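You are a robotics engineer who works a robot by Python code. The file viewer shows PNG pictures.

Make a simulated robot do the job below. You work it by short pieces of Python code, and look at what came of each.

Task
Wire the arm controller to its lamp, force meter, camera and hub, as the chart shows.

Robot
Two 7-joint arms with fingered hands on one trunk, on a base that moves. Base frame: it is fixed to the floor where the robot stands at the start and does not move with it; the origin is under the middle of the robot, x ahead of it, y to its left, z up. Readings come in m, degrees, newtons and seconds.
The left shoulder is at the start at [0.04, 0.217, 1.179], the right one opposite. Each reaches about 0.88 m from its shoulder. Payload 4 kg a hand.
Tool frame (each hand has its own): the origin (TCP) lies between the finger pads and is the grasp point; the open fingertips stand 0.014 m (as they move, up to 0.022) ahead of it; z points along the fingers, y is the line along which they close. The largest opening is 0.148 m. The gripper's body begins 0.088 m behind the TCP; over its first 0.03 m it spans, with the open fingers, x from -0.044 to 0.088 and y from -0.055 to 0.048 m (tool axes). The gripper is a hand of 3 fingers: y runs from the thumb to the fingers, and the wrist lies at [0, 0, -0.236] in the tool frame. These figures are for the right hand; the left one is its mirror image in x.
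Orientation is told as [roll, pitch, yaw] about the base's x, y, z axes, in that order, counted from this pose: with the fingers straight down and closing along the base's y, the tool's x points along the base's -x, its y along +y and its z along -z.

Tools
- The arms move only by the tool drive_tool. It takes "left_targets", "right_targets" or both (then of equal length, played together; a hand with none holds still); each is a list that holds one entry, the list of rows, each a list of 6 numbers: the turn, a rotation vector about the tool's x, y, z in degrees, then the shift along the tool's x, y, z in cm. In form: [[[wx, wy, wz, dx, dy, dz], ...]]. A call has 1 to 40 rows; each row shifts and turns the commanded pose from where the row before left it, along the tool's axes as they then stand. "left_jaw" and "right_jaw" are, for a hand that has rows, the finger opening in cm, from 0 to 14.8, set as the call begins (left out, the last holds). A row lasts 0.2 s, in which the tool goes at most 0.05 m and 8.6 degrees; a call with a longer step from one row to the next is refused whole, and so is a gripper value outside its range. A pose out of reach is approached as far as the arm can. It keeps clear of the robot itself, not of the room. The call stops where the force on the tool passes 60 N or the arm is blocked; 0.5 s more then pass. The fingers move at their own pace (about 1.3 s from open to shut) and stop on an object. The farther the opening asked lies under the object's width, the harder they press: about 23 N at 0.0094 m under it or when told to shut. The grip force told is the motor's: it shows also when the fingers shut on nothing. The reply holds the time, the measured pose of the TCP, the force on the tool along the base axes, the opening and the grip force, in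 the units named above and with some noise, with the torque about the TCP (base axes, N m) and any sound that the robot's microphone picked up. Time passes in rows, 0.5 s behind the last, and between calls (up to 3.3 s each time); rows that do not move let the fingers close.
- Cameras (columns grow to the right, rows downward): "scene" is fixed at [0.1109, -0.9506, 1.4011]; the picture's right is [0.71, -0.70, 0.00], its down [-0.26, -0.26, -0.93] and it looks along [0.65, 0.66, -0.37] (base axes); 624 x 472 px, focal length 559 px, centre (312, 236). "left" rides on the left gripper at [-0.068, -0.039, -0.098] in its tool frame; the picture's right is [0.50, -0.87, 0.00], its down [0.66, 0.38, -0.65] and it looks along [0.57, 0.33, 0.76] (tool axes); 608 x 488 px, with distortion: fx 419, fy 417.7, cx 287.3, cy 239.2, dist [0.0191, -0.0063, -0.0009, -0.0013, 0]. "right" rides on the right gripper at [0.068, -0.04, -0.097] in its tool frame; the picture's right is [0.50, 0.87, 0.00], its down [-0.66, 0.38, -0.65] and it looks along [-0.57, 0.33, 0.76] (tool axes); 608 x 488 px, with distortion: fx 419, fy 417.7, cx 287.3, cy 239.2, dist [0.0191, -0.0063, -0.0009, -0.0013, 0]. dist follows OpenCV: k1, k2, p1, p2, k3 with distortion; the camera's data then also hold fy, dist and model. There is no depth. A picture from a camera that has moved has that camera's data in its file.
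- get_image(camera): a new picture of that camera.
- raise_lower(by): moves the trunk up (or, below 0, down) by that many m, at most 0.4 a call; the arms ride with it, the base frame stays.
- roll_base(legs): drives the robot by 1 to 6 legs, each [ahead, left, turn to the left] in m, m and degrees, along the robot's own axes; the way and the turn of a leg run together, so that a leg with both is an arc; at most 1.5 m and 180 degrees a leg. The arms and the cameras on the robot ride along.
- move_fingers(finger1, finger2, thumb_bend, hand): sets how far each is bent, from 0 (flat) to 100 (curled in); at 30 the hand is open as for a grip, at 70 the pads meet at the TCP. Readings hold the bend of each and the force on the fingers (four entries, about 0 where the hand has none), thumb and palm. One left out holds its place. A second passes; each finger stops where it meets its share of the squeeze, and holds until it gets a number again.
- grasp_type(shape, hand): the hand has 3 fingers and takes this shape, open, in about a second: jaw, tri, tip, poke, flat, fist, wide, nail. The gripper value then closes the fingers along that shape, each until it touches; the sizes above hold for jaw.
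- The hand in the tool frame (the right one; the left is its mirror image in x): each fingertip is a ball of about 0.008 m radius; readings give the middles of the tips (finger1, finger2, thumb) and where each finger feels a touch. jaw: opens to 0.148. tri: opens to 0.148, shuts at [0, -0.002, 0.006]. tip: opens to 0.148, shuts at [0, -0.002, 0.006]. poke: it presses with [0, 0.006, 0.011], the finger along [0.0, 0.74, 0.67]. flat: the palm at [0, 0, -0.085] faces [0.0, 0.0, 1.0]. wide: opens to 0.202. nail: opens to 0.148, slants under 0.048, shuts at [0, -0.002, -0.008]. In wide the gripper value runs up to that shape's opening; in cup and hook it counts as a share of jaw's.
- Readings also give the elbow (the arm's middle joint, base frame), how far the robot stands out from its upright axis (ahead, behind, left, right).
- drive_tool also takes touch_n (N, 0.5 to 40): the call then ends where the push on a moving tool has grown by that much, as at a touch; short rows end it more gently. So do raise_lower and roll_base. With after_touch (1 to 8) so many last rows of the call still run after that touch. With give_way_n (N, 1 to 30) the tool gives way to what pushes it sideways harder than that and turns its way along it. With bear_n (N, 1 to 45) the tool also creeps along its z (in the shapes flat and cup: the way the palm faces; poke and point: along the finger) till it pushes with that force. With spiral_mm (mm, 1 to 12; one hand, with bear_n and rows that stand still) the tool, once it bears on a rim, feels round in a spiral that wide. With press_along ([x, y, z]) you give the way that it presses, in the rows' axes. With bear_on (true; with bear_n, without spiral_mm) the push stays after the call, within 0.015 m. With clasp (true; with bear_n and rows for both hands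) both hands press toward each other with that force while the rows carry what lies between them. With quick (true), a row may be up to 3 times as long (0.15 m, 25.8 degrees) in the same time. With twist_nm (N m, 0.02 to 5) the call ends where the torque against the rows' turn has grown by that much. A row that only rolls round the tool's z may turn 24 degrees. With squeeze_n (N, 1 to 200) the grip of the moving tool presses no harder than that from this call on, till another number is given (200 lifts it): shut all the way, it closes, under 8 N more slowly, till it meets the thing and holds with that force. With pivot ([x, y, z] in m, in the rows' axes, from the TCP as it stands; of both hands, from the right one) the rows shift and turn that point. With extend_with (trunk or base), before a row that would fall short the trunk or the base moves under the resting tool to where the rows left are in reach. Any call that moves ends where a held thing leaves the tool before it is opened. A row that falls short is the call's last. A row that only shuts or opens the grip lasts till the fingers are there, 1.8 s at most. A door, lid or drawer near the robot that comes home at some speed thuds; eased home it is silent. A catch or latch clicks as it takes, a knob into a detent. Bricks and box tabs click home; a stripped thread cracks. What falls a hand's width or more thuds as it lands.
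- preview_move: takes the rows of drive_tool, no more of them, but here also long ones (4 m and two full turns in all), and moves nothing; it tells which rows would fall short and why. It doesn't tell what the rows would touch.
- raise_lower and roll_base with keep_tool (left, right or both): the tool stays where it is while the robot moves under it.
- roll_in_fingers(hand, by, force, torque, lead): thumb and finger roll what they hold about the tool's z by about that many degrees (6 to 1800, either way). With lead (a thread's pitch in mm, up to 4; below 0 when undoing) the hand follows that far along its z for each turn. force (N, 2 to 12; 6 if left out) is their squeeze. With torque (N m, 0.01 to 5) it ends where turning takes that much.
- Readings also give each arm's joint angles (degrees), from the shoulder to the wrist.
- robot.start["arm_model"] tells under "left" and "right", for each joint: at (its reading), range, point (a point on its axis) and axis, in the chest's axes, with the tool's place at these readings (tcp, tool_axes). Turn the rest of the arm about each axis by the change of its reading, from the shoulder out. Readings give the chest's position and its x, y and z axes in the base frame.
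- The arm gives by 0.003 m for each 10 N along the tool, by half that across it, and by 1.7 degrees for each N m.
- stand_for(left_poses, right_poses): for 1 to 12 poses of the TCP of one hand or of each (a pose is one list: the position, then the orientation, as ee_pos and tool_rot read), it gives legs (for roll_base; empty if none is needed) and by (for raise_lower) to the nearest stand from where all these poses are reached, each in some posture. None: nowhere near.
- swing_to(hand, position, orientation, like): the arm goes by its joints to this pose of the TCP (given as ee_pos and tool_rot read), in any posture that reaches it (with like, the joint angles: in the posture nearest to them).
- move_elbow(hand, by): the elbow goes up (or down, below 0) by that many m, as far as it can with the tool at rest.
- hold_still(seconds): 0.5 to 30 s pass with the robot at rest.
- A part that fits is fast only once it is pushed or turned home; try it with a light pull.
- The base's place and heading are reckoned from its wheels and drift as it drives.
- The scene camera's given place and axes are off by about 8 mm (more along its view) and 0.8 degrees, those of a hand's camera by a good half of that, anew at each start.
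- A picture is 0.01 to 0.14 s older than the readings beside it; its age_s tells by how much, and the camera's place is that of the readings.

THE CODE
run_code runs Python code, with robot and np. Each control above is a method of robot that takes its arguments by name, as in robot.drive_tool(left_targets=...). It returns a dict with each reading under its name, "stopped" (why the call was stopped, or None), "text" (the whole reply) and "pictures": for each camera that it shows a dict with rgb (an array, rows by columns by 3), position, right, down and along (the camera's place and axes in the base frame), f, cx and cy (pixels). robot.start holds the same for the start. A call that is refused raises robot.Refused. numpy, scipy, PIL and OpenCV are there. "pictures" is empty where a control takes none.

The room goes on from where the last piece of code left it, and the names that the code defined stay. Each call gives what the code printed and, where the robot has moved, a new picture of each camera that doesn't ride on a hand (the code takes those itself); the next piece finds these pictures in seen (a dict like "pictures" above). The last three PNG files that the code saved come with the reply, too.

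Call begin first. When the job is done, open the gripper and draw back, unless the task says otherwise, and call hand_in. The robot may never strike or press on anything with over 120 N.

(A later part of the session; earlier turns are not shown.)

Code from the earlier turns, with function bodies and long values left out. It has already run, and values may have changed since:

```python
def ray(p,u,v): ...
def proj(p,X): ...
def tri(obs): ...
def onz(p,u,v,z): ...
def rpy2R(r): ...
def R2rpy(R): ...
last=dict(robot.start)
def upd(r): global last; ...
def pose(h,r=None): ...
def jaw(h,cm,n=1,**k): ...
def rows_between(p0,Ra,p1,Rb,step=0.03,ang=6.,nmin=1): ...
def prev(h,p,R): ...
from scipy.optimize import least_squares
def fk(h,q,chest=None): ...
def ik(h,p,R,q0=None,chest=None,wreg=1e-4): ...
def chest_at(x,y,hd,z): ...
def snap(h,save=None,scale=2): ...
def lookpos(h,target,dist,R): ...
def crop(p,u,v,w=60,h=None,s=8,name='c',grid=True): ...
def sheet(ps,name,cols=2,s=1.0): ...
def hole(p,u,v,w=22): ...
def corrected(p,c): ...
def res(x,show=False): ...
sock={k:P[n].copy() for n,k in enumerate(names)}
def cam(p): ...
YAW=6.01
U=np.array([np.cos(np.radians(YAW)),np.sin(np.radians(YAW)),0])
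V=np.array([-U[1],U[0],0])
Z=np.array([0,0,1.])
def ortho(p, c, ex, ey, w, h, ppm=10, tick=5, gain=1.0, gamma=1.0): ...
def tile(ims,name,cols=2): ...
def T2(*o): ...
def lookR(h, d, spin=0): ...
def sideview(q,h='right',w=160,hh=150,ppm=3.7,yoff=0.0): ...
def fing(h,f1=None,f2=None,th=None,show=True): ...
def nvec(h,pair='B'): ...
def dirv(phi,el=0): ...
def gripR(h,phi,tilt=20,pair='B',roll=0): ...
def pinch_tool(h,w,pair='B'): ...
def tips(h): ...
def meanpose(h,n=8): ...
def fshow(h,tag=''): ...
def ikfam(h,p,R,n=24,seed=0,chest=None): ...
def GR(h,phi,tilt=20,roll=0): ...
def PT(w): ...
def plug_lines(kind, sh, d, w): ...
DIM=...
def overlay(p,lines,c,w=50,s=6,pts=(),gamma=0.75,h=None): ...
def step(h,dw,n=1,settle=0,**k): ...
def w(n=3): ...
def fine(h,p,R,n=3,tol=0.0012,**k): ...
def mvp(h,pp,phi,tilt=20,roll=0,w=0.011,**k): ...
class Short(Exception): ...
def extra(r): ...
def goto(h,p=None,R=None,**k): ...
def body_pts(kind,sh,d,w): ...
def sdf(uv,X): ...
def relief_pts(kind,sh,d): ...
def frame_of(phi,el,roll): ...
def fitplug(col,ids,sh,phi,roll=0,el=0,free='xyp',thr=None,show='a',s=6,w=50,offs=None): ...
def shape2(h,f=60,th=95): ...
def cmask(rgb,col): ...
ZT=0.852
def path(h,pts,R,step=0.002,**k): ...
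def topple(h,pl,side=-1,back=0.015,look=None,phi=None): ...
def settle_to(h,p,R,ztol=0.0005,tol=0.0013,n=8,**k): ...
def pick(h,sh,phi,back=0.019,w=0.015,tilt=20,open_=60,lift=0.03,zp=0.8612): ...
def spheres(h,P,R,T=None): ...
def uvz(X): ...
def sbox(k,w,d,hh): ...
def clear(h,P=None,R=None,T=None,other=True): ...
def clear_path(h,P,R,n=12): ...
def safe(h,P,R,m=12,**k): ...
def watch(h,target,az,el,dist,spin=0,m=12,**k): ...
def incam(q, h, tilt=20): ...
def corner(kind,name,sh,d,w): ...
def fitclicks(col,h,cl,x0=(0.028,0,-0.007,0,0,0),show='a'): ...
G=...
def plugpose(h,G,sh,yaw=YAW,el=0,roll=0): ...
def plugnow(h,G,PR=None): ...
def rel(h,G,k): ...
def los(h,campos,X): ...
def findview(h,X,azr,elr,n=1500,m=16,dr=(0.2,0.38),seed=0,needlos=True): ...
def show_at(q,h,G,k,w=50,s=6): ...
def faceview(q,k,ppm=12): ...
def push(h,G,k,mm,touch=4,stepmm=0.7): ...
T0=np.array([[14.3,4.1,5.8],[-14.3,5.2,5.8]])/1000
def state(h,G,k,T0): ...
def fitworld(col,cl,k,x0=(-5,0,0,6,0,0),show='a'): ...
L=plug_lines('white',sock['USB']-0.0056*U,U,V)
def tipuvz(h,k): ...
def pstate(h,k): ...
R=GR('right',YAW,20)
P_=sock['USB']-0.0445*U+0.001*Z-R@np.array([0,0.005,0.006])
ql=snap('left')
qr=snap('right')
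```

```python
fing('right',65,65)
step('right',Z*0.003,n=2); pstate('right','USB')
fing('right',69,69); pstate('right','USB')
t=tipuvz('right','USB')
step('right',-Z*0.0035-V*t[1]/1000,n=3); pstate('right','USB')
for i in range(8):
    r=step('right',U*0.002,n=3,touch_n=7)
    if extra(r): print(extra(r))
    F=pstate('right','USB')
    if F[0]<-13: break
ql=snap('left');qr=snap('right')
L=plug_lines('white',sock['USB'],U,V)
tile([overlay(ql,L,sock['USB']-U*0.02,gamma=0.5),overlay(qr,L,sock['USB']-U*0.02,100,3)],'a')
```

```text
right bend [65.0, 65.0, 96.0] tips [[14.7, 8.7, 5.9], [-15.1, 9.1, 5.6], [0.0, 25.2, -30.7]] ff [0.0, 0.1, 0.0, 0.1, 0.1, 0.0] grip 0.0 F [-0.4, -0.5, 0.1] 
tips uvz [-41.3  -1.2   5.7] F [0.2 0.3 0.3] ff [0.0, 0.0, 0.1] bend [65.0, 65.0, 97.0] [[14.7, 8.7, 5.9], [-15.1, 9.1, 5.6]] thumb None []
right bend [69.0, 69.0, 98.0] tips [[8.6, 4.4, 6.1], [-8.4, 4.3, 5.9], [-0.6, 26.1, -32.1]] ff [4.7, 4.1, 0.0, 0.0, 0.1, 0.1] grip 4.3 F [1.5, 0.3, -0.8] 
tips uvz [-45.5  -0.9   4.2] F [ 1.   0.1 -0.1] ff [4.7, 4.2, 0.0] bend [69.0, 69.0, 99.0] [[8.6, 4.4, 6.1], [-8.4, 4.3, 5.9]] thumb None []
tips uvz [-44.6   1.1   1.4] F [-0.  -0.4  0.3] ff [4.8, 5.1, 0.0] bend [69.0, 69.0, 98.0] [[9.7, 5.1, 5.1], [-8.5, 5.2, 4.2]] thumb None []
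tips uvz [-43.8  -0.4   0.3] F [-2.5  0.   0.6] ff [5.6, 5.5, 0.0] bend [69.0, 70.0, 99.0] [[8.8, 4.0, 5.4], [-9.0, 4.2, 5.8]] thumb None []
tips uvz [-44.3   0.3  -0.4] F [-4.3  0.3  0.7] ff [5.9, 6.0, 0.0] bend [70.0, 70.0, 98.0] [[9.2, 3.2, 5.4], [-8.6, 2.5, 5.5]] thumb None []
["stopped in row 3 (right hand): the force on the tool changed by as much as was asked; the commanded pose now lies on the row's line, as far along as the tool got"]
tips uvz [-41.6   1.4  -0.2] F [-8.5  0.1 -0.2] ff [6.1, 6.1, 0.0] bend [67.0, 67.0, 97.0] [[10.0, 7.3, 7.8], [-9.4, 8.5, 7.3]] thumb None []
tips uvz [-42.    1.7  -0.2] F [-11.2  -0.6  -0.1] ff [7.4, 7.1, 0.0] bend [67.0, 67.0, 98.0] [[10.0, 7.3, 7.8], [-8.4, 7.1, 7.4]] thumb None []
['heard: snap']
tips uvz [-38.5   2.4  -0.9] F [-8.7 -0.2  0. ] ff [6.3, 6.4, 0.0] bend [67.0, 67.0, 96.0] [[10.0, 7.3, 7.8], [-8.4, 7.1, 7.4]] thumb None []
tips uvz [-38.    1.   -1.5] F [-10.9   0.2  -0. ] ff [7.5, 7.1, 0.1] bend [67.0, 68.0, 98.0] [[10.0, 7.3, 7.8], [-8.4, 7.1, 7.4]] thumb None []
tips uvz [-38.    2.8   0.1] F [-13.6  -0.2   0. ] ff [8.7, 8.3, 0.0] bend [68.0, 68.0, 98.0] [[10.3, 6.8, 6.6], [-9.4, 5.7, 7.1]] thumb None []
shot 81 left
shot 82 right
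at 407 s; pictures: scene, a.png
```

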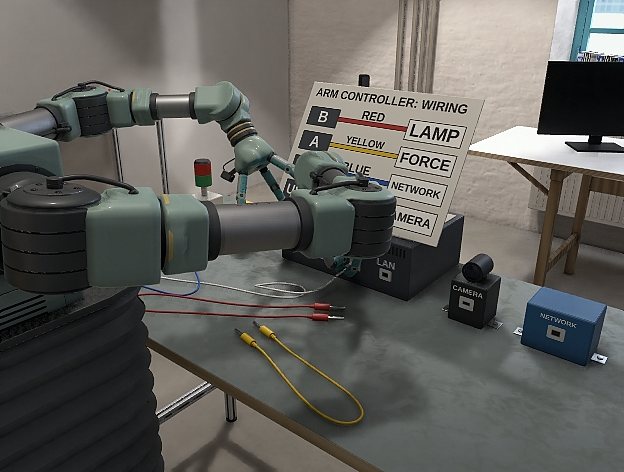

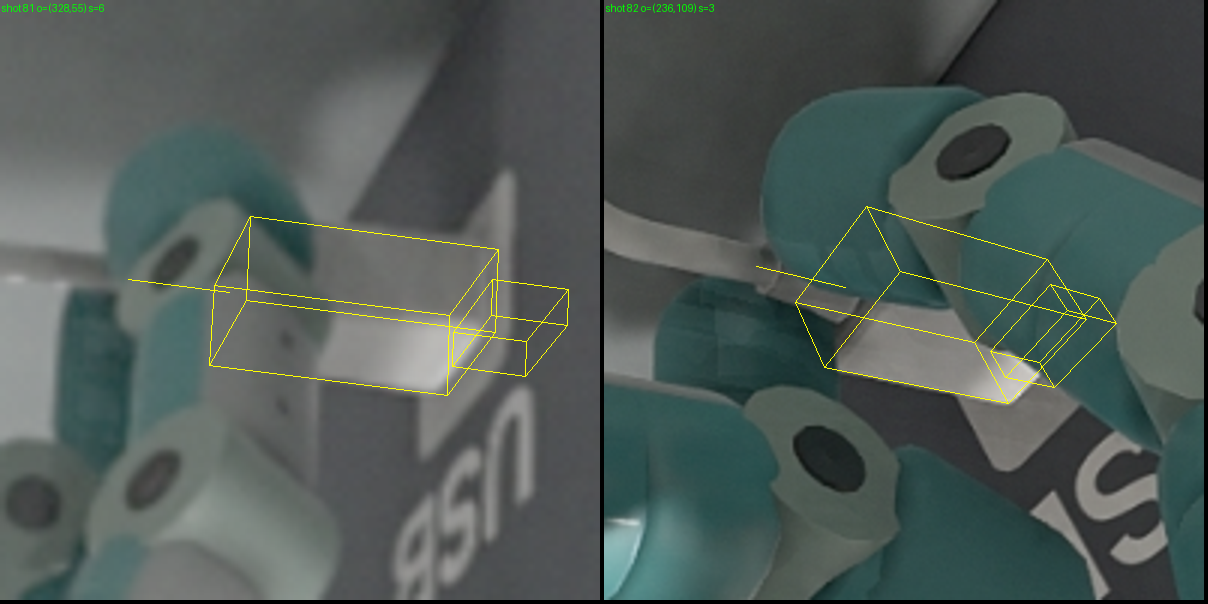

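```python
def tug(h,k,lim=2.5):
    for i in range(10):
        r=step(h,-U*0.002,n=2)
        if extra(r): print(extra(r))
        F=pstate(h,k)
        if F[0]>lim-0.8: break
tug('right','USB')
def release(h,k,f=61):
    fing(h,f,f)
    P,R=pose(h); goto(h,P-U*0.008+Z*0.022,R,step=0.006,quiet=True); goto(h,P-U*0.04+Z*0.05,R,step=0.015)
release('right','USB')
ql=snap('left');qr=snap('right')
tile([overlay(ql,[],sock['USB']-U*0.015,gamma=0.5),overlay(qr,[],sock['USB']-U*0.015,60,5),overlay(ql,L,sock['USB']-U*0.015,gamma=0.5),overlay(qr,L,sock['USB']-U*0.015,60,5)],'a')
```

```text
tips uvz [-37.8   2.8   0.1] F [-10.1  -0.2   0.4] ff [7.0, 6.9, 0.0] bend [68.0, 68.0, 99.0] [[10.3, 6.8, 6.6], [-9.6, 7.2, 7.4]] thumb None []
tips uvz [-38.2   0.1   0.9] F [-8.4  0.2 -0.5] ff [6.5, 6.1, 0.0] bend [67.0, 67.0, 98.0] [[9.3, 7.8, 7.1], [-9.1, 8.5, 6.9]] thumb None []
tips uvz [-37.8  -0.2   0.4] F [-6.5  0.9 -0.7] ff [5.6, 5.2, 0.0] bend [66.0, 67.0, 96.0] [[9.9, 8.8, 7.4], [-9.3, 9.1, 7.1]] thumb None []
tips uvz [-36.8   2.1   0.2] F [-5.8  0.   0. ] ff [5.1, 5.0, 0.1] bend [66.0, 67.0, 99.0] [[10.8, 9.7, 7.4], [-9.0, 10.4, 8.0]] thumb None []
tips uvz [-38.6  -0.3  -0. ] F [-3.3  0.6 -0.4] ff [5.0, 4.3, 0.0] bend [66.0, 66.0, 96.0] [[9.6, 11.1, 8.0], [-9.2, 11.2, 7.8]] thumb None []
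tips uvz [-38.7   1.   -0. ] F [-2.   0.4  0.2] ff [4.6, 3.7, 0.0] bend [65.0, 66.0, 99.0] [[10.5, 11.6, 8.4], [-9.2, 11.7, 8.7]] thumb None []
['stopped in row 2 (right hand): the held thing left the tool; the commanded pose is now the measured one']
tips uvz [-47.8   1.1   0.1] F [-2.2  0.2  0.1] ff [0.1, 0.1, 0.1] bend [70.0, 69.0, 97.0] [[9.0, 1.8, 5.0], [-9.5, 3.6, 6.1]] thumb None []
tips uvz [-48.6  -0.2   0.7] F [-0.7  0.4  0.1] ff [0.0, 0.0, 0.0] bend [69.0, 68.0, 99.0] [[8.8, 2.6, 6.2], [-9.1, 5.4, 5.7]] thumb None []
tips uvz [-48.6   1.4   0.5] F [ 0.3  0.2 -0.3] ff [0.0, 0.0, 0.0] bend [69.0, 68.0, 97.0] [[9.6, 4.2, 6.8], [-8.6, 6.0, 6.0]] thumb None []
tips uvz [-49.4   0.9   2.2] F [ 1.3  0.8 -0.7] ff [0.1, 0.0, 0.0] bend [68.0, 68.0, 99.0] [[10.2, 5.9, 6.2], [-8.6, 6.0, 6.0]] thumb None []
right bend [61.0, 61.0, 96.0] tips [[21.1, 11.6, 5.9], [-21.2, 11.7, 6.4], [0.0, 26.2, -29.8]] ff [0.0, 0.1, 0.0, 0.0, 0.0, 0.0] grip 0.1 F [-0.4, -0.4, 0.4] 
right at [ 0.8281 -0.2599  0.948 ] [19.9, 0.0, -83.8] err mm [ 0.1  0.2 -0. ] deg 0.1 F [0.6, 0.0, -1.0] stop None
shot 83 left
shot 84 right
at 423 s; pictures: scene, a.png
```

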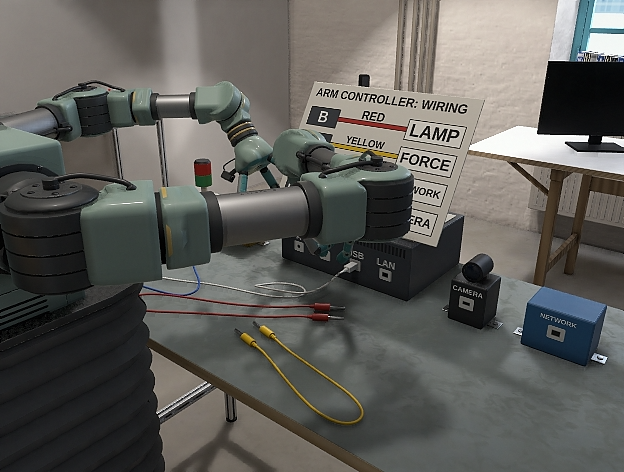

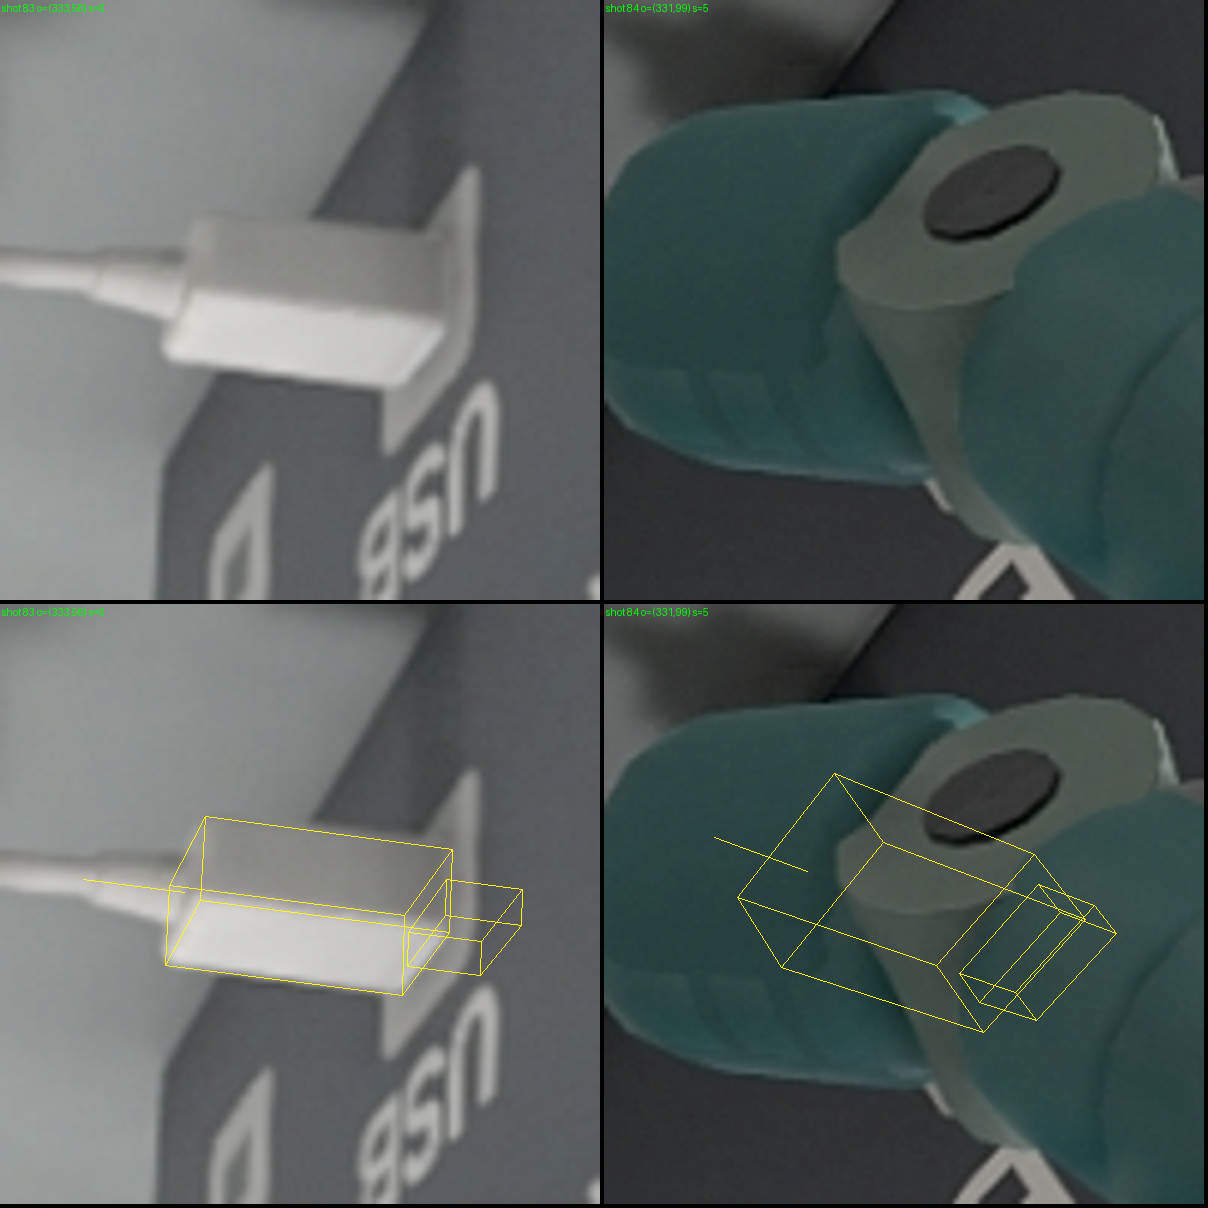

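```python
safe('right',[0.74,-0.38,1.02],GR('right',6),step=0.02)
safe('left',[0.72,0.05,1.04],[0,0,170])
safe('left',[0.70,0.12,1.02],[0,0,240])
shape2('left',62)
b1=fitplug('blue',[6,7,8],[0.8145,0.236,0.8595],62,90,free='xyzp',show=None)
R=GR('left',b1['phi']); pp=b1['sh']-0.018*b1['d']
for z in (0.93,0.89,0.862):
    pp[2]=z; print(clear('left',pp-R@PT(0.011),R))
pp[2]=0.92; safe('left',np.array([0.74,0.16,0.96]),R); safe('left',pp-R@PT(0.011),R,m=4,step=0.012,settle=1)
ql=snap('left','l'); print(last['left_joint angles'])
b1=fitplug('blue',[ql['id']],b1['sh'],b1['phi'],90,free='xyp')
```

```text
right at [ 0.7397 -0.3825  1.0193] [19.8, 0.1, -83.8] err mm [-0.3 -2.5 -0.7] deg 0.3 F [-0.2, 0.1, -0.3] stop None
left at [0.7185 0.0494 1.039 ] [0.0, -0.1, 170.1] err mm [-1.5 -0.6 -1. ] deg 0.14 F [0.0, 0.3, 0.5] stop None
left at [0.7011 0.1207 1.0207] [0.0, -0.1, -120.1] err mm [1.1 0.7 0.7] deg 0.14 F [0.6, -0.2, -0.3] stop None
left 434.2 [62.0, 62.0, 98.0] [[-18.8, 10.3, 6.1], [20.0, 11.0, 5.5], [-0.2, 25.0, -34.4]] [0.0, 0.0, 0.0, 0.0, 0.0, 0.0]
blue sh [0.8111 0.2405 0.8601] phi,el,roll [63.2  0.  90. ] score -0.25
{'lamp': 24, 'post': 36, 'table': 69}
{'lamp': 17, 'table': 29, 'post': 36}
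{'table': 1, 'lamp': 17, 'force': 28}
left at [0.7394 0.1602 0.9625] [20.0, 0.3, -26.3] err mm [-0.6  0.2  2.5] deg 0.59 F [-0.1, 0.3, 0.3] stop None
left at [0.7993 0.2154 0.9228] [20.3, -0.1, -27.0] err mm [ 0.6 -0.6 -0.2] deg 0.37 F [-0.1, -0.6, -0.3] stop None
shot 85 left
[105.5, 34.5, -124.1, 83.8, 109.7, -84.7, 131.1]
blue sh [0.8122 0.2399 0.8601] phi,el,roll [62.5  0.  90. ] score -0.288
at 440 s; pictures: scene, l.png, a.png
```

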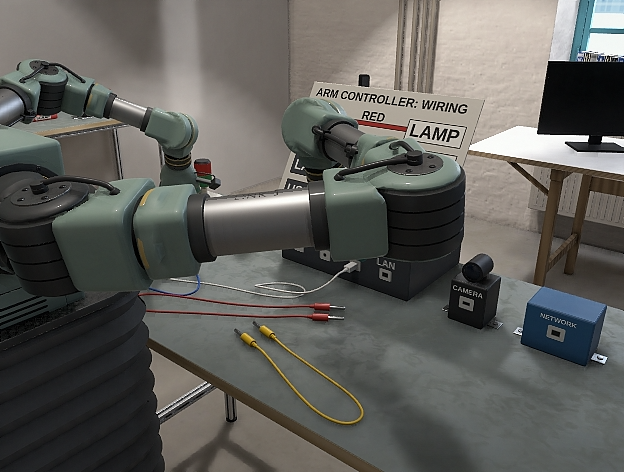

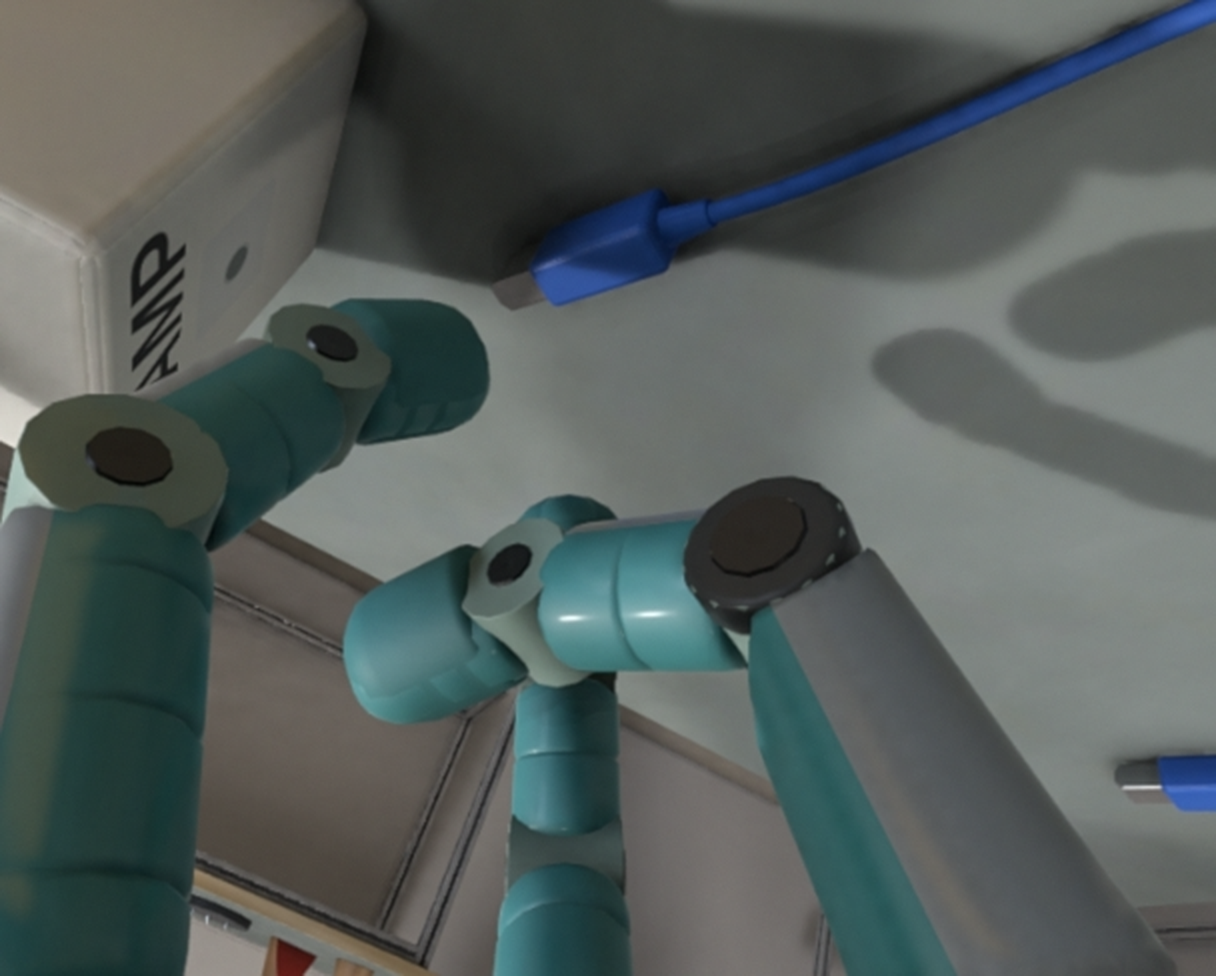

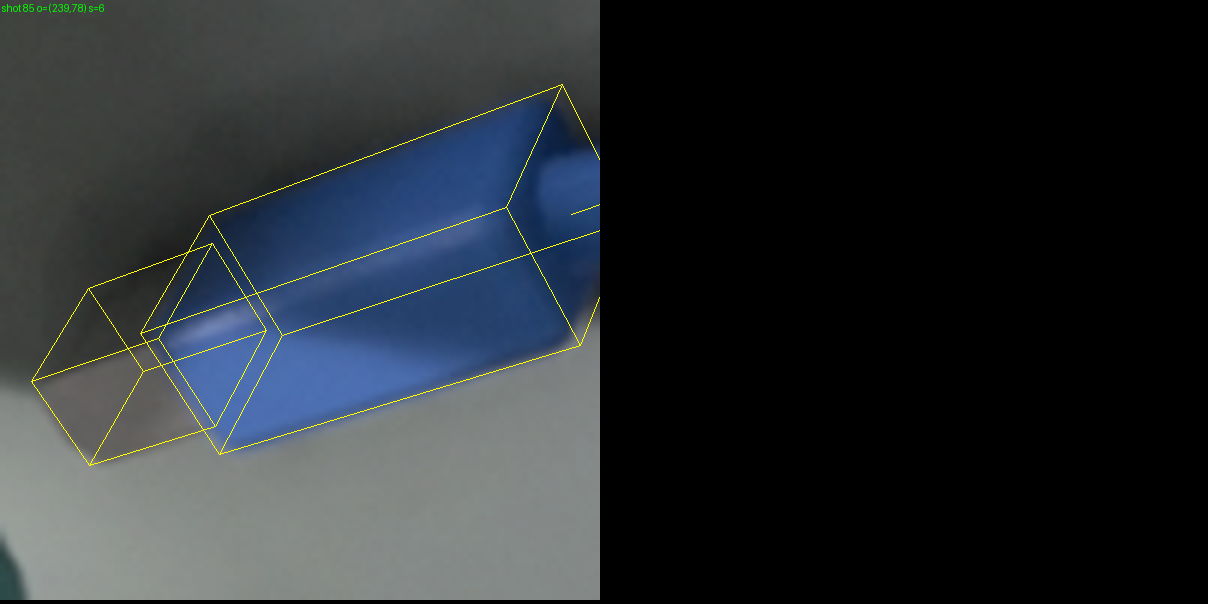

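```python
def pick(h,sh,phi,back=0.019,w=0.015,tilt=20,open_=60,lift=0.03,zp=0.8612,ztol=0.0005):
    R=GR(h,phi,tilt); pp=np.array(sh,float)-back*dirv(phi)
    fing(h,open_,open_,show=False)
    off=R@np.array([0,(w/2+0.0065)/0.866*0.5,0.006])
    pp[2]=0.885; goto(h,pp-off,R,step=0.02,quiet=True)
    pp[2]=zp+0.002; goto(h,pp-off,R,step=0.006,quiet=True)
    pp[2]=zp; settle_to(h,pp-off,R,ztol=ztol,tol=0.0016,n=12)
    r=fing(h,74,74); print(r.get(h+'_touch'),tips(h)[:2])
    assert min(r[h+'_finger forces'][:2])>3
    if lift:
        goto(h,pose(h)[0]+[0,0,lift],R,step=0.004); fshow(h); print(last.get(h+'_touch'))
def putdown(h,xy,phi,w=0.011):
    mvp(h,[*xy,0.875],phi,w=w,step=0.012)
    r=mvp(h,[*xy,0.855],phi,w=w,step=0.0015,touch_n=2)
    assert tips(h)[:2,2].max()<0.869,tips(h)
    fing(h,66,66,show=False);fing(h,60,60)
    goto(h,pose(h)[0]+[0,0,0.035],step=0.01)
pick('left',b1['sh'],b1['phi'],w=0.011,open_=62,zp=0.8625,ztol=0.001,back=0.017)
for p_,f_ in (([0.78,0.18,0.91],52),([0.785,0.10,0.91],28),([0.79,0.04,0.90],8)):
    R=GR('left',f_); safe('left',np.array(p_)-R@PT(0.011),R,step=0.012)
putdown('left',[0.79,0.04],8)
ql=snap('left','l')
```

```text
settled 4 [ 1.  -0.1  0.6] [-0.5, 0.3, 0.1]
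left bend [68.0, 68.0, 98.0] tips [[-12.2, 3.7, 6.2], [11.5, 4.7, 5.9], [-0.1, 24.6, -30.1]] ff [6.7, 6.6, 0.0, 0.0, 0.0, 0.1] grip 6.3 F [0.8, 0.8, 2.2] 
[[-0.0062, 0.0041, 0.0062], [0.0066, 0.0035, 0.0059], None] [[0.8146 0.2165 0.8631]
 [0.794  0.2282 0.8637]]
left at [0.8    0.2176 0.8949] [19.8, 0.1, -27.5] err mm [-1.2  0.4 -2.7] deg 0.22 F [-0.5, -0.1, -0.3] stop None
 449.6 [68.0, 68.0, 98.0] [[-12.2, 3.7, 6.2], [11.5, 4.7, 5.9], [-0.1, 24.6, -30.1]] [6.7, 6.6, 0.0, 0.0, 0.1, 0.1]
[[-0.0058, 0.0032, 0.0058], [0.0059, 0.0043, 0.0054], None]
left at [0.7754 0.1726 0.9143] [20.3, 0.1, -37.7] err mm [ 1.2 -0.   1.3] deg 0.44 F [0.0, 0.9, -0.9] stop None
left at [0.7761 0.0966 0.9123] [19.9, -0.2, -62.3] err mm [-0.6  1.  -0.7] deg 0.37 F [1.3, 0.8, -0.4] stop None
left at [0.7802 0.0368 0.904 ] [20.3, 0.0, -81.8] err mm [-0.5 -1.9  1. ] deg 0.36 F [-0.2, 0.0, -0.6] stop None
left at [0.7809 0.0398 0.8769] [19.8, -0.3, -82.0] err mm [ 0.2  1.1 -1.1] deg 0.36 F [0.8, 0.7, -0.6] stop None
left at [0.781  0.0393 0.868 ] [19.9, -0.2, -82.0] err mm [ 0.3  0.6 10. ] deg 0.22 F [-0.8, 0.5, 1.4] stop stopped in row 9 (left hand): the force on the tool changed by as much as was asked; the commanded pose now lies on the row's line, as far along as the tool got
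left bend [60.0, 60.0, 96.0] tips [[-22.5, 13.2, 5.7], [23.1, 13.7, 6.6], [-0.1, 24.6, -30.1]] ff [0.0, 0.0, 0.1, 0.0, 0.1, 0.0] grip 0.0 F [0.1, -0.2, 0.4] 
left at [0.7814 0.0388 0.9026] [19.9, -0.3, -82.0] err mm [ 0.3 -1.  -1. ] deg 0.1 F [0.5, 0.4, 0.5] stop None
shot 86 left
at 462 s; pictures: scene, l.png
```

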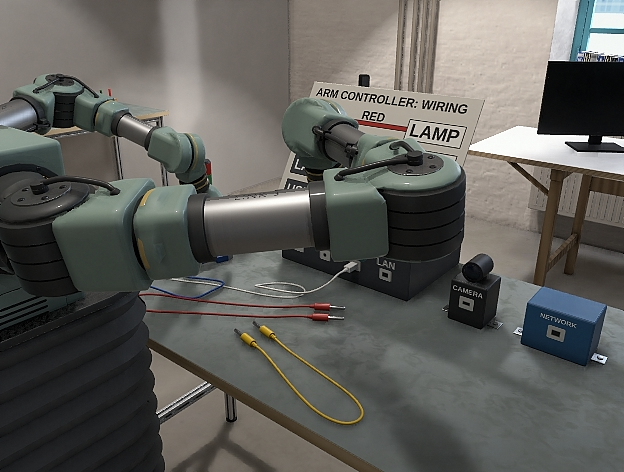

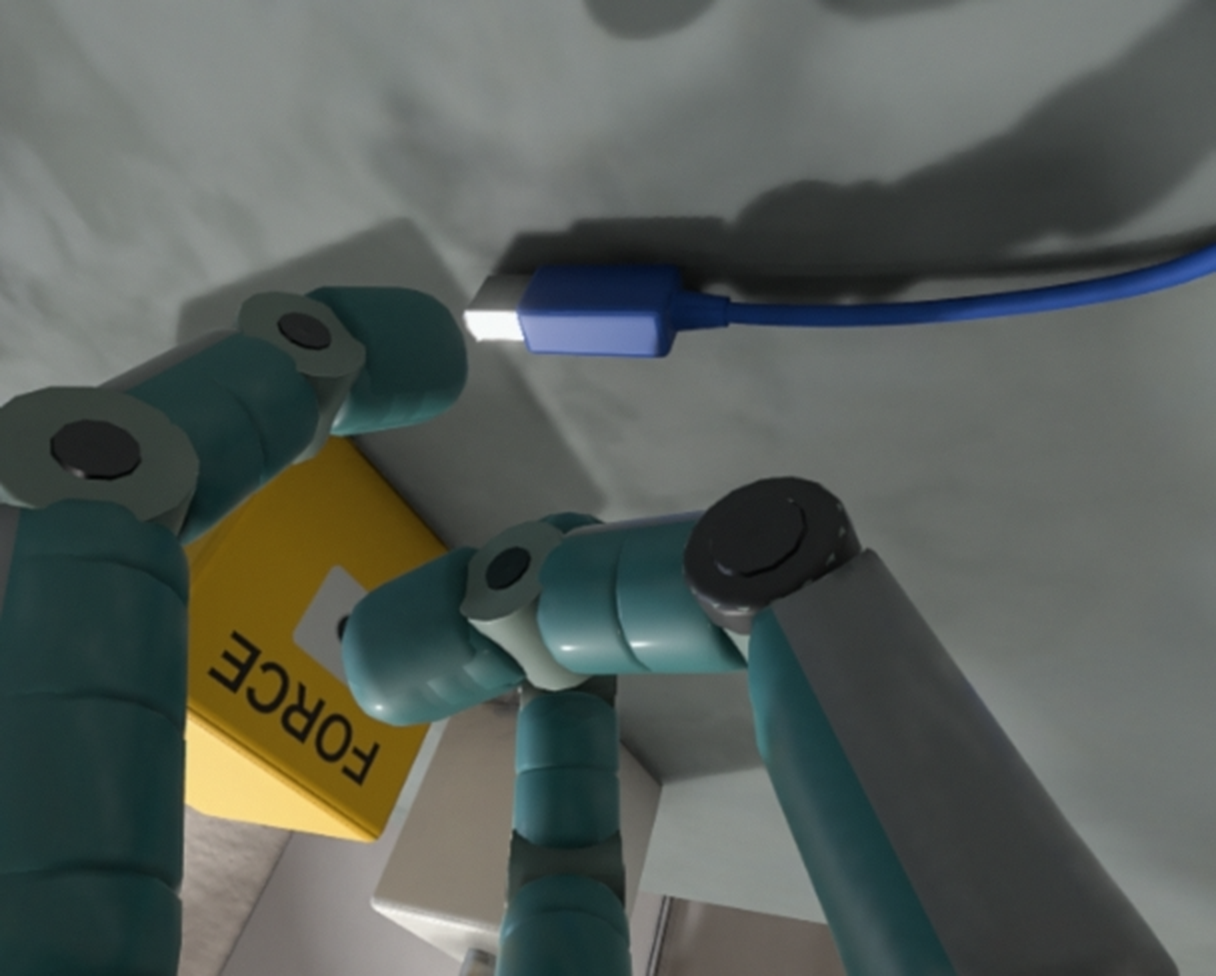

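```python
b1=fitplug('blue',[ql['id']],onz(cam(ql),265,155,0.8598),20,90,free='xyp',show=None); ims=b1['ims']
def topple(h,pl,side=-1,back=0.015,phi=None):
    phi=pl['phi'] if phi is None else phi
    R=GR(h,phi,20); l=dirv(pl['phi']+90)
    T=np.array(last[h+'_fingertips'])[:2]; T=T[np.argmax((T@R.T)@l*-side)]
    c=pl['sh']-back*pl['d']; c[2]=ZT
    f=lambda s,z:c+side*l*s/1000+Z*z/1000-R@T
    for a_ in ((-16,19),(14,19)): assert min(v for k,v in clear(h,f(*a_),R).items() if k!='table')>8
    goto(h,f(-16,36),R,step=0.015,quiet=True)
    fine(h,f(-16,19),R,step=0.004,n=3,tol=0.001)
    path(h,[f(-10.5,19),f(-5.5,21.3),f(0,22),f(8.4,20.5),f(14,18)],R,step=0.0015,touch_n=10)
    print(tips(h)[:2],last.get(h+'_touch'))
    goto(h,pose(h)[0]+[0,0,0.006],R,step=0.001,quiet=True)
    goto(h,pose(h)[0]+[0,0,0.024],R,step=0.01,quiet=True)
fing('left',56,56)
topple('left',b1,-1)
ql=snap('left','l')
b1=fitplug('blue',[ql['id']],b1['sh']-0.013*dirv(b1['phi']+90)-[0,0,0.002],b1['phi'],0,free='xyp',show=None)
tile(ims+b1['ims'],'a')
```

```text
blue sh [0.8035 0.0388 0.8598] phi,el,roll [-10.8   0.   90. ] score -0.265
left bend [56.0, 56.0, 94.0] tips [[-28.3, 17.1, 5.8], [28.3, 17.1, 6.6], [-0.1, 24.6, -30.1]] ff [0.0, 0.1, 0.0, 0.0, 0.1, 0.0] grip 0.1 F [0.6, 0.1, 0.3] 
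left fine [0.7699 0.0331 0.8719] err [1.5 0.1 0.5] 0.21 F [0.0, 0.1, -0.3] q [  94.   34. -111.  104.   89.  -70.   79.] 
path end err [-0.9 -0.2 -1.9] [0.5, -1.0, -0.3] []
[[ 0.7742 -0.0279  0.8689]
 [ 0.7892  0.0327  0.8675]] [[-0.0071, 0.0095, 0.0075], [0.0074, 0.0046, 0.0056], None]
shot 87 left
blue sh [0.7891 0.009  0.8578] phi,el,roll [-42.3   0.    0. ] score -0.243
at 475 s; pictures: scene, l.png, a.png
```

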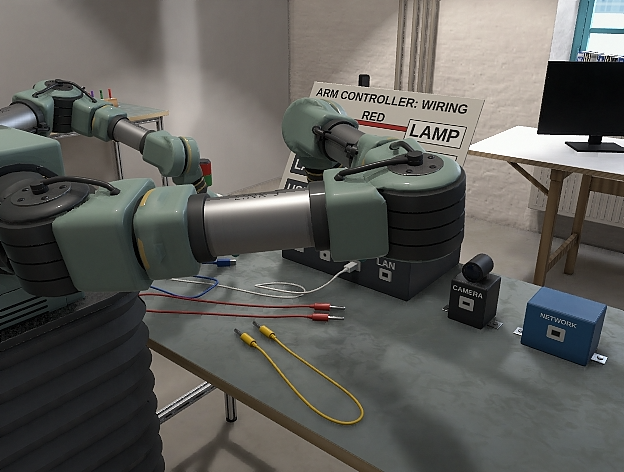

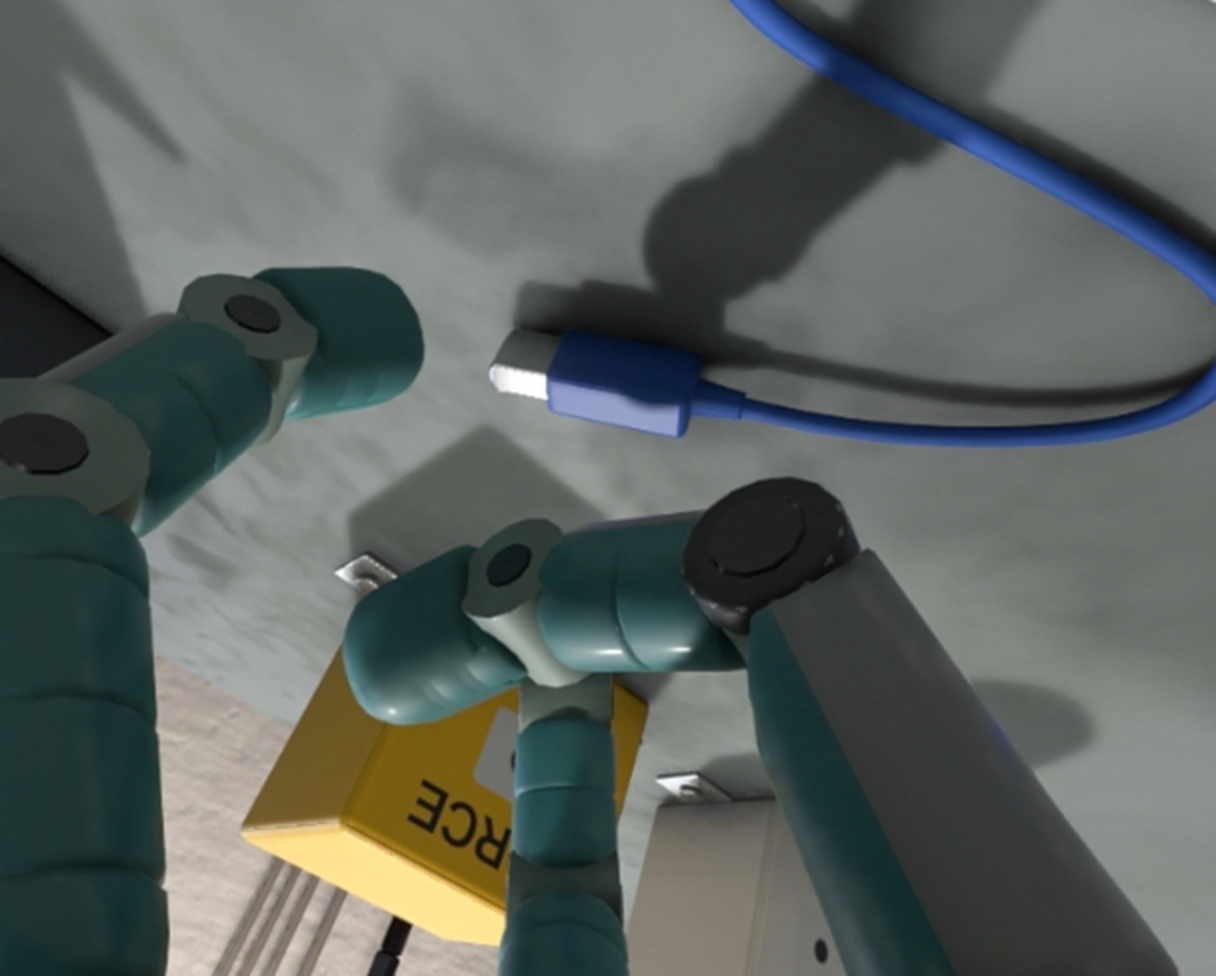

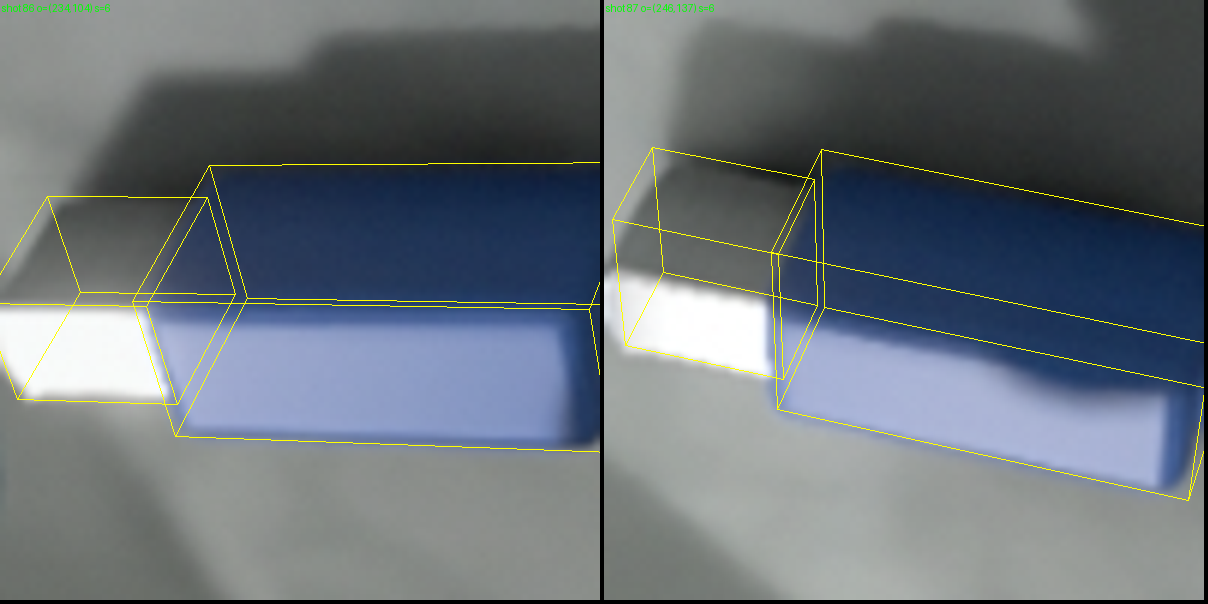

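```python
safe('left',[0.66,0.24,1.06],GR('left',-10),step=0.02)
upd(robot.grasp_type(shape='jaw',hand='left'))
upd(robot.grasp_type(shape='jaw',hand='right'))
safe('right',[0.66,-0.33,1.12],[0,5,10]);safe('right',[0.66,-0.22,1.12],[-8,8,50],settle=1)
qr=snap('right','r')
def topview(qs,c=(0.70,-0.15),w=1100,hh=560,ppm=1.1,name='t'):
    ims=[ortho(q,[*c,0.855],np.array([0,-1.,0]),np.array([1.,0,0]),w,hh,ppm,tick=50,gamma=0.85) for q in qs]
    tile(ims,name,1); print('centre',c,'right=-y, up=+x')
topview([qr],w=800,hh=560,ppm=1.5,c=(0.70,-0.05))
```

```text
left at [0.6587 0.2423 1.059 ] [19.6, -0.2, -99.7] err mm [-1.3  2.3 -1. ] deg 0.54 F [0.2, 0.5, -0.7] stop None
right at [ 0.661  -0.3297  1.1194] [-0.1, 5.2, 10.1] err mm [ 1.   0.3 -0.6] deg 0.25 F [0.3, 0.2, -0.1] stop None
right at [ 0.6601 -0.2206  1.1215] [-8.0, 7.9, 49.8] err mm [ 0.1 -0.6  1.5] deg 0.22 F [-0.3, -0.5, -0.2] stop None
shot 88 right
centre (0.7, -0.05) right=-y, up=+x
at 488 s; pictures: scene, r.png, t.png
```

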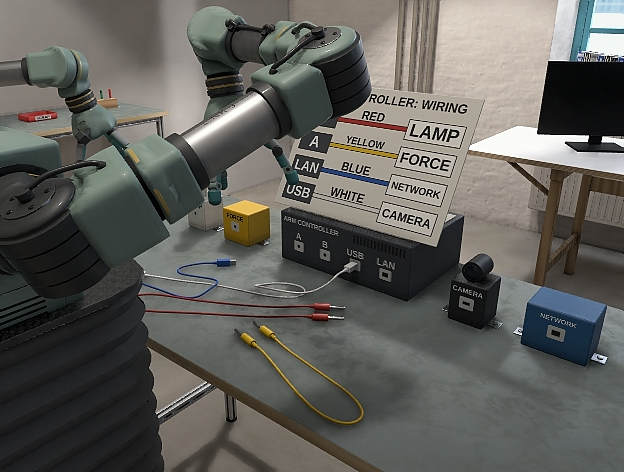

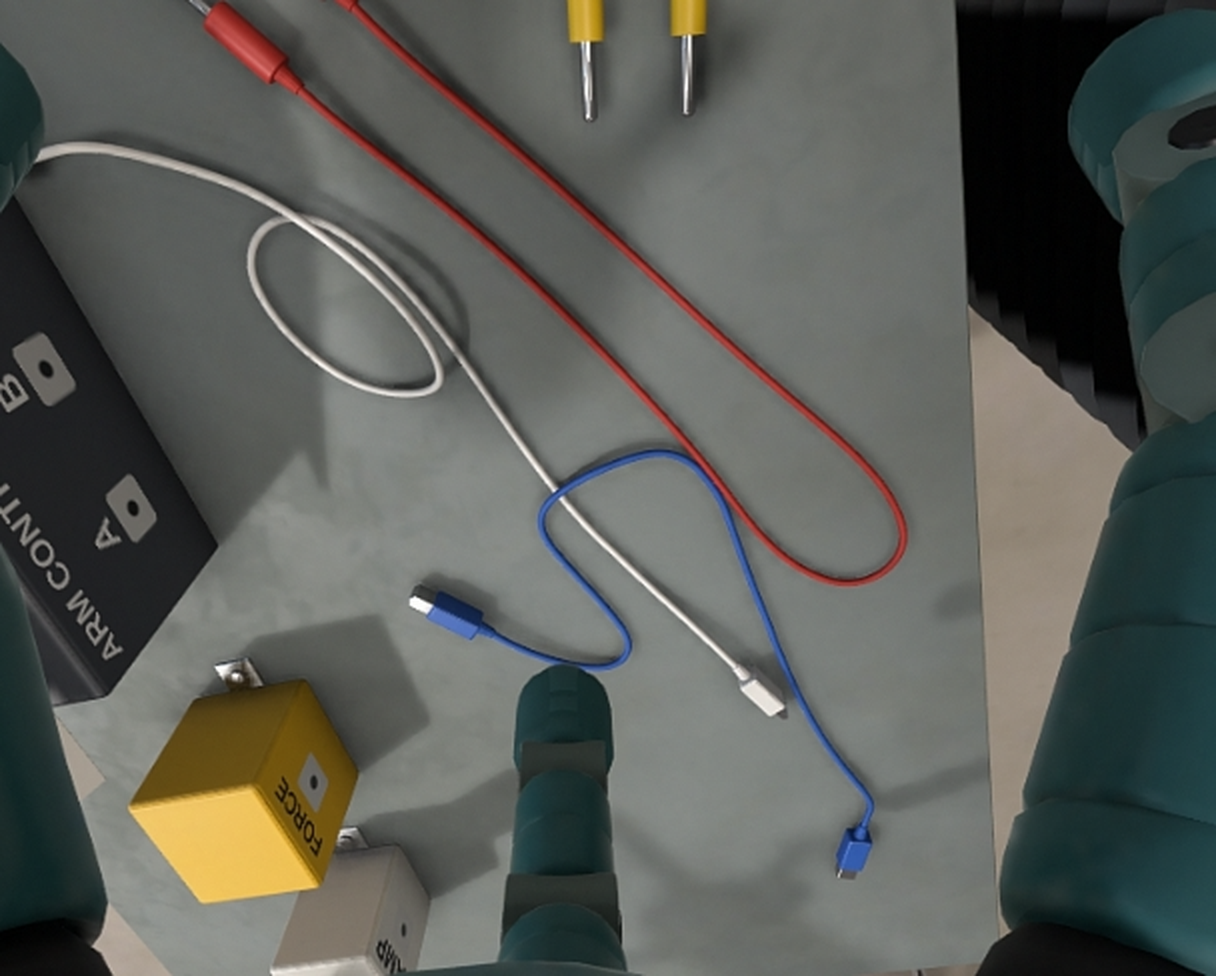

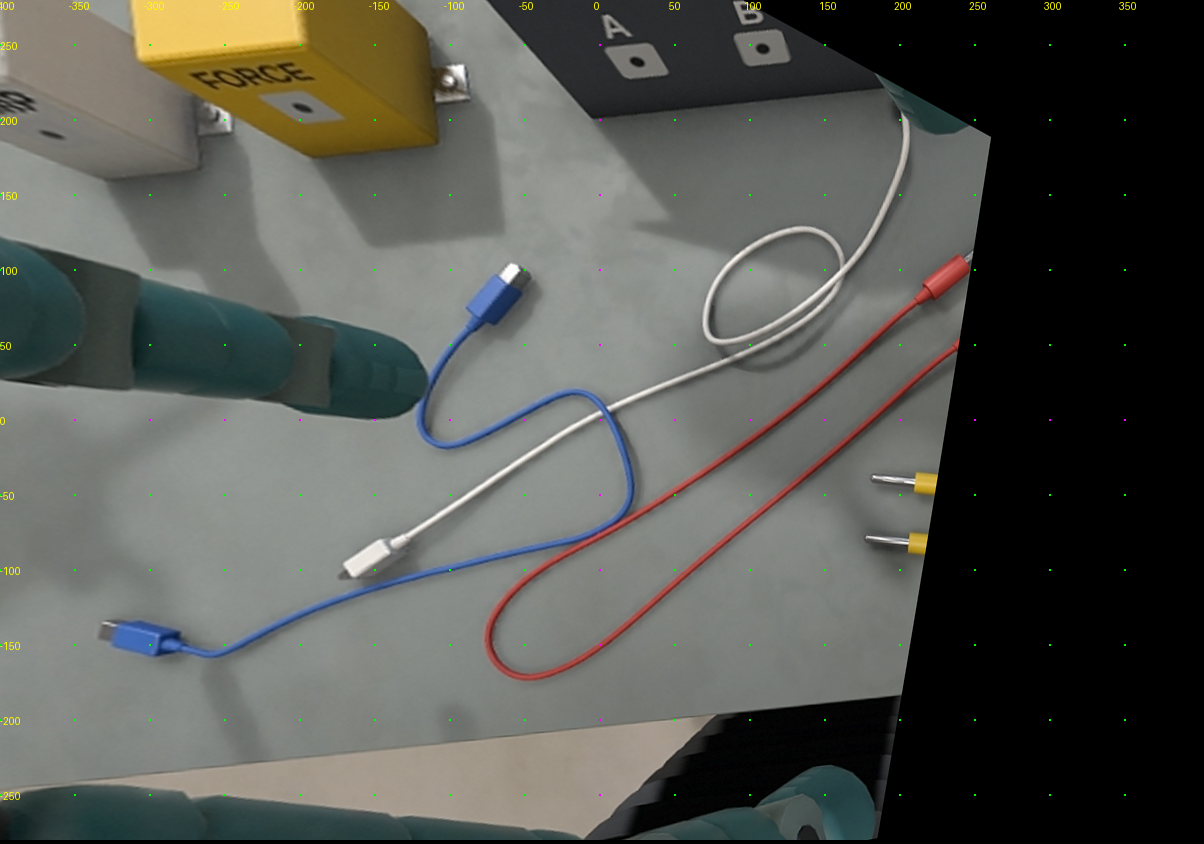

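```python
def qcheck(h,pp,phi,tilt=20):
    R=GR(h,phi,tilt); q,e=ik(h,np.array(pp)-R@PT(0.013),R,q0=[85,35,-90,90,95,-95,(70-(phi-6)) if h=='right' else (70+(phi-6))],wreg=3e-4); return q.round(),round(e,3)
print(qcheck('right',[0.776,0.02,0.862],-42),qcheck('right',[0.74,-0.44,0.862],-50),qcheck('right',[0.78,-0.75,0.862],-70))
shape2('right',62)
safe('right',[0.70,-0.12,1.05],GR('right',30));safe('right',[0.76,0.0,0.96],GR('right',-42))
mvp('right',[0.776,0.02,0.905],-42,settle=1);print(last['right_joint angles'])
qr2=snap('right')
b1=fitplug('blue',[qr2['id'],87],[0.789,0.009,0.8598],-42,90,free='xyzp')
```

```text
(array([  79.,  -20.,  -90.,   47.,   99., -113.,  153.]), np.float64(0.087)) (array([  86.,   52., -102.,  115.,   97., -106.,  157.]), np.float64(0.0)) (array([ 79.,  70., -91.,  75.,  95., -90., 113.]), np.float64(0.0))
right 490.8 [62.0, 62.0, 98.0] [[20.5, 12.0, 5.6], [-19.8, 11.3, 5.3], [-0.1, 25.0, -32.9]] [0.0, 0.0, 0.0, 0.0, 0.0, 0.0]
right at [ 0.7001 -0.1194  1.0492] [20.0, -0.1, -59.9] err mm [ 0.1  0.6 -0.8] deg 0.14 F [0.5, 0.1, -0.1] stop None
right at [0.7578 0.0009 0.9609] [19.9, 0.3, -131.9] err mm [-2.2  0.9  0.9] deg 0.33 F [-0.1, -0.2, -0.8] stop None
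right at [0.7703 0.0256 0.9074] [20.0, -0.3, -131.7] err mm [ 1.3 -0.7 -0.6] deg 0.42 F [-0.4, 0.4, 0.4] stop None
[92.3, -22.6, -106.7, 45.6, 119.5, -106.3, 150.4]
shot 89 right
blue sh [0.7895 0.0088 0.8584] phi,el,roll [-40.8   0.   90. ] score -0.261
at 501 s; pictures: scene, a.png
```

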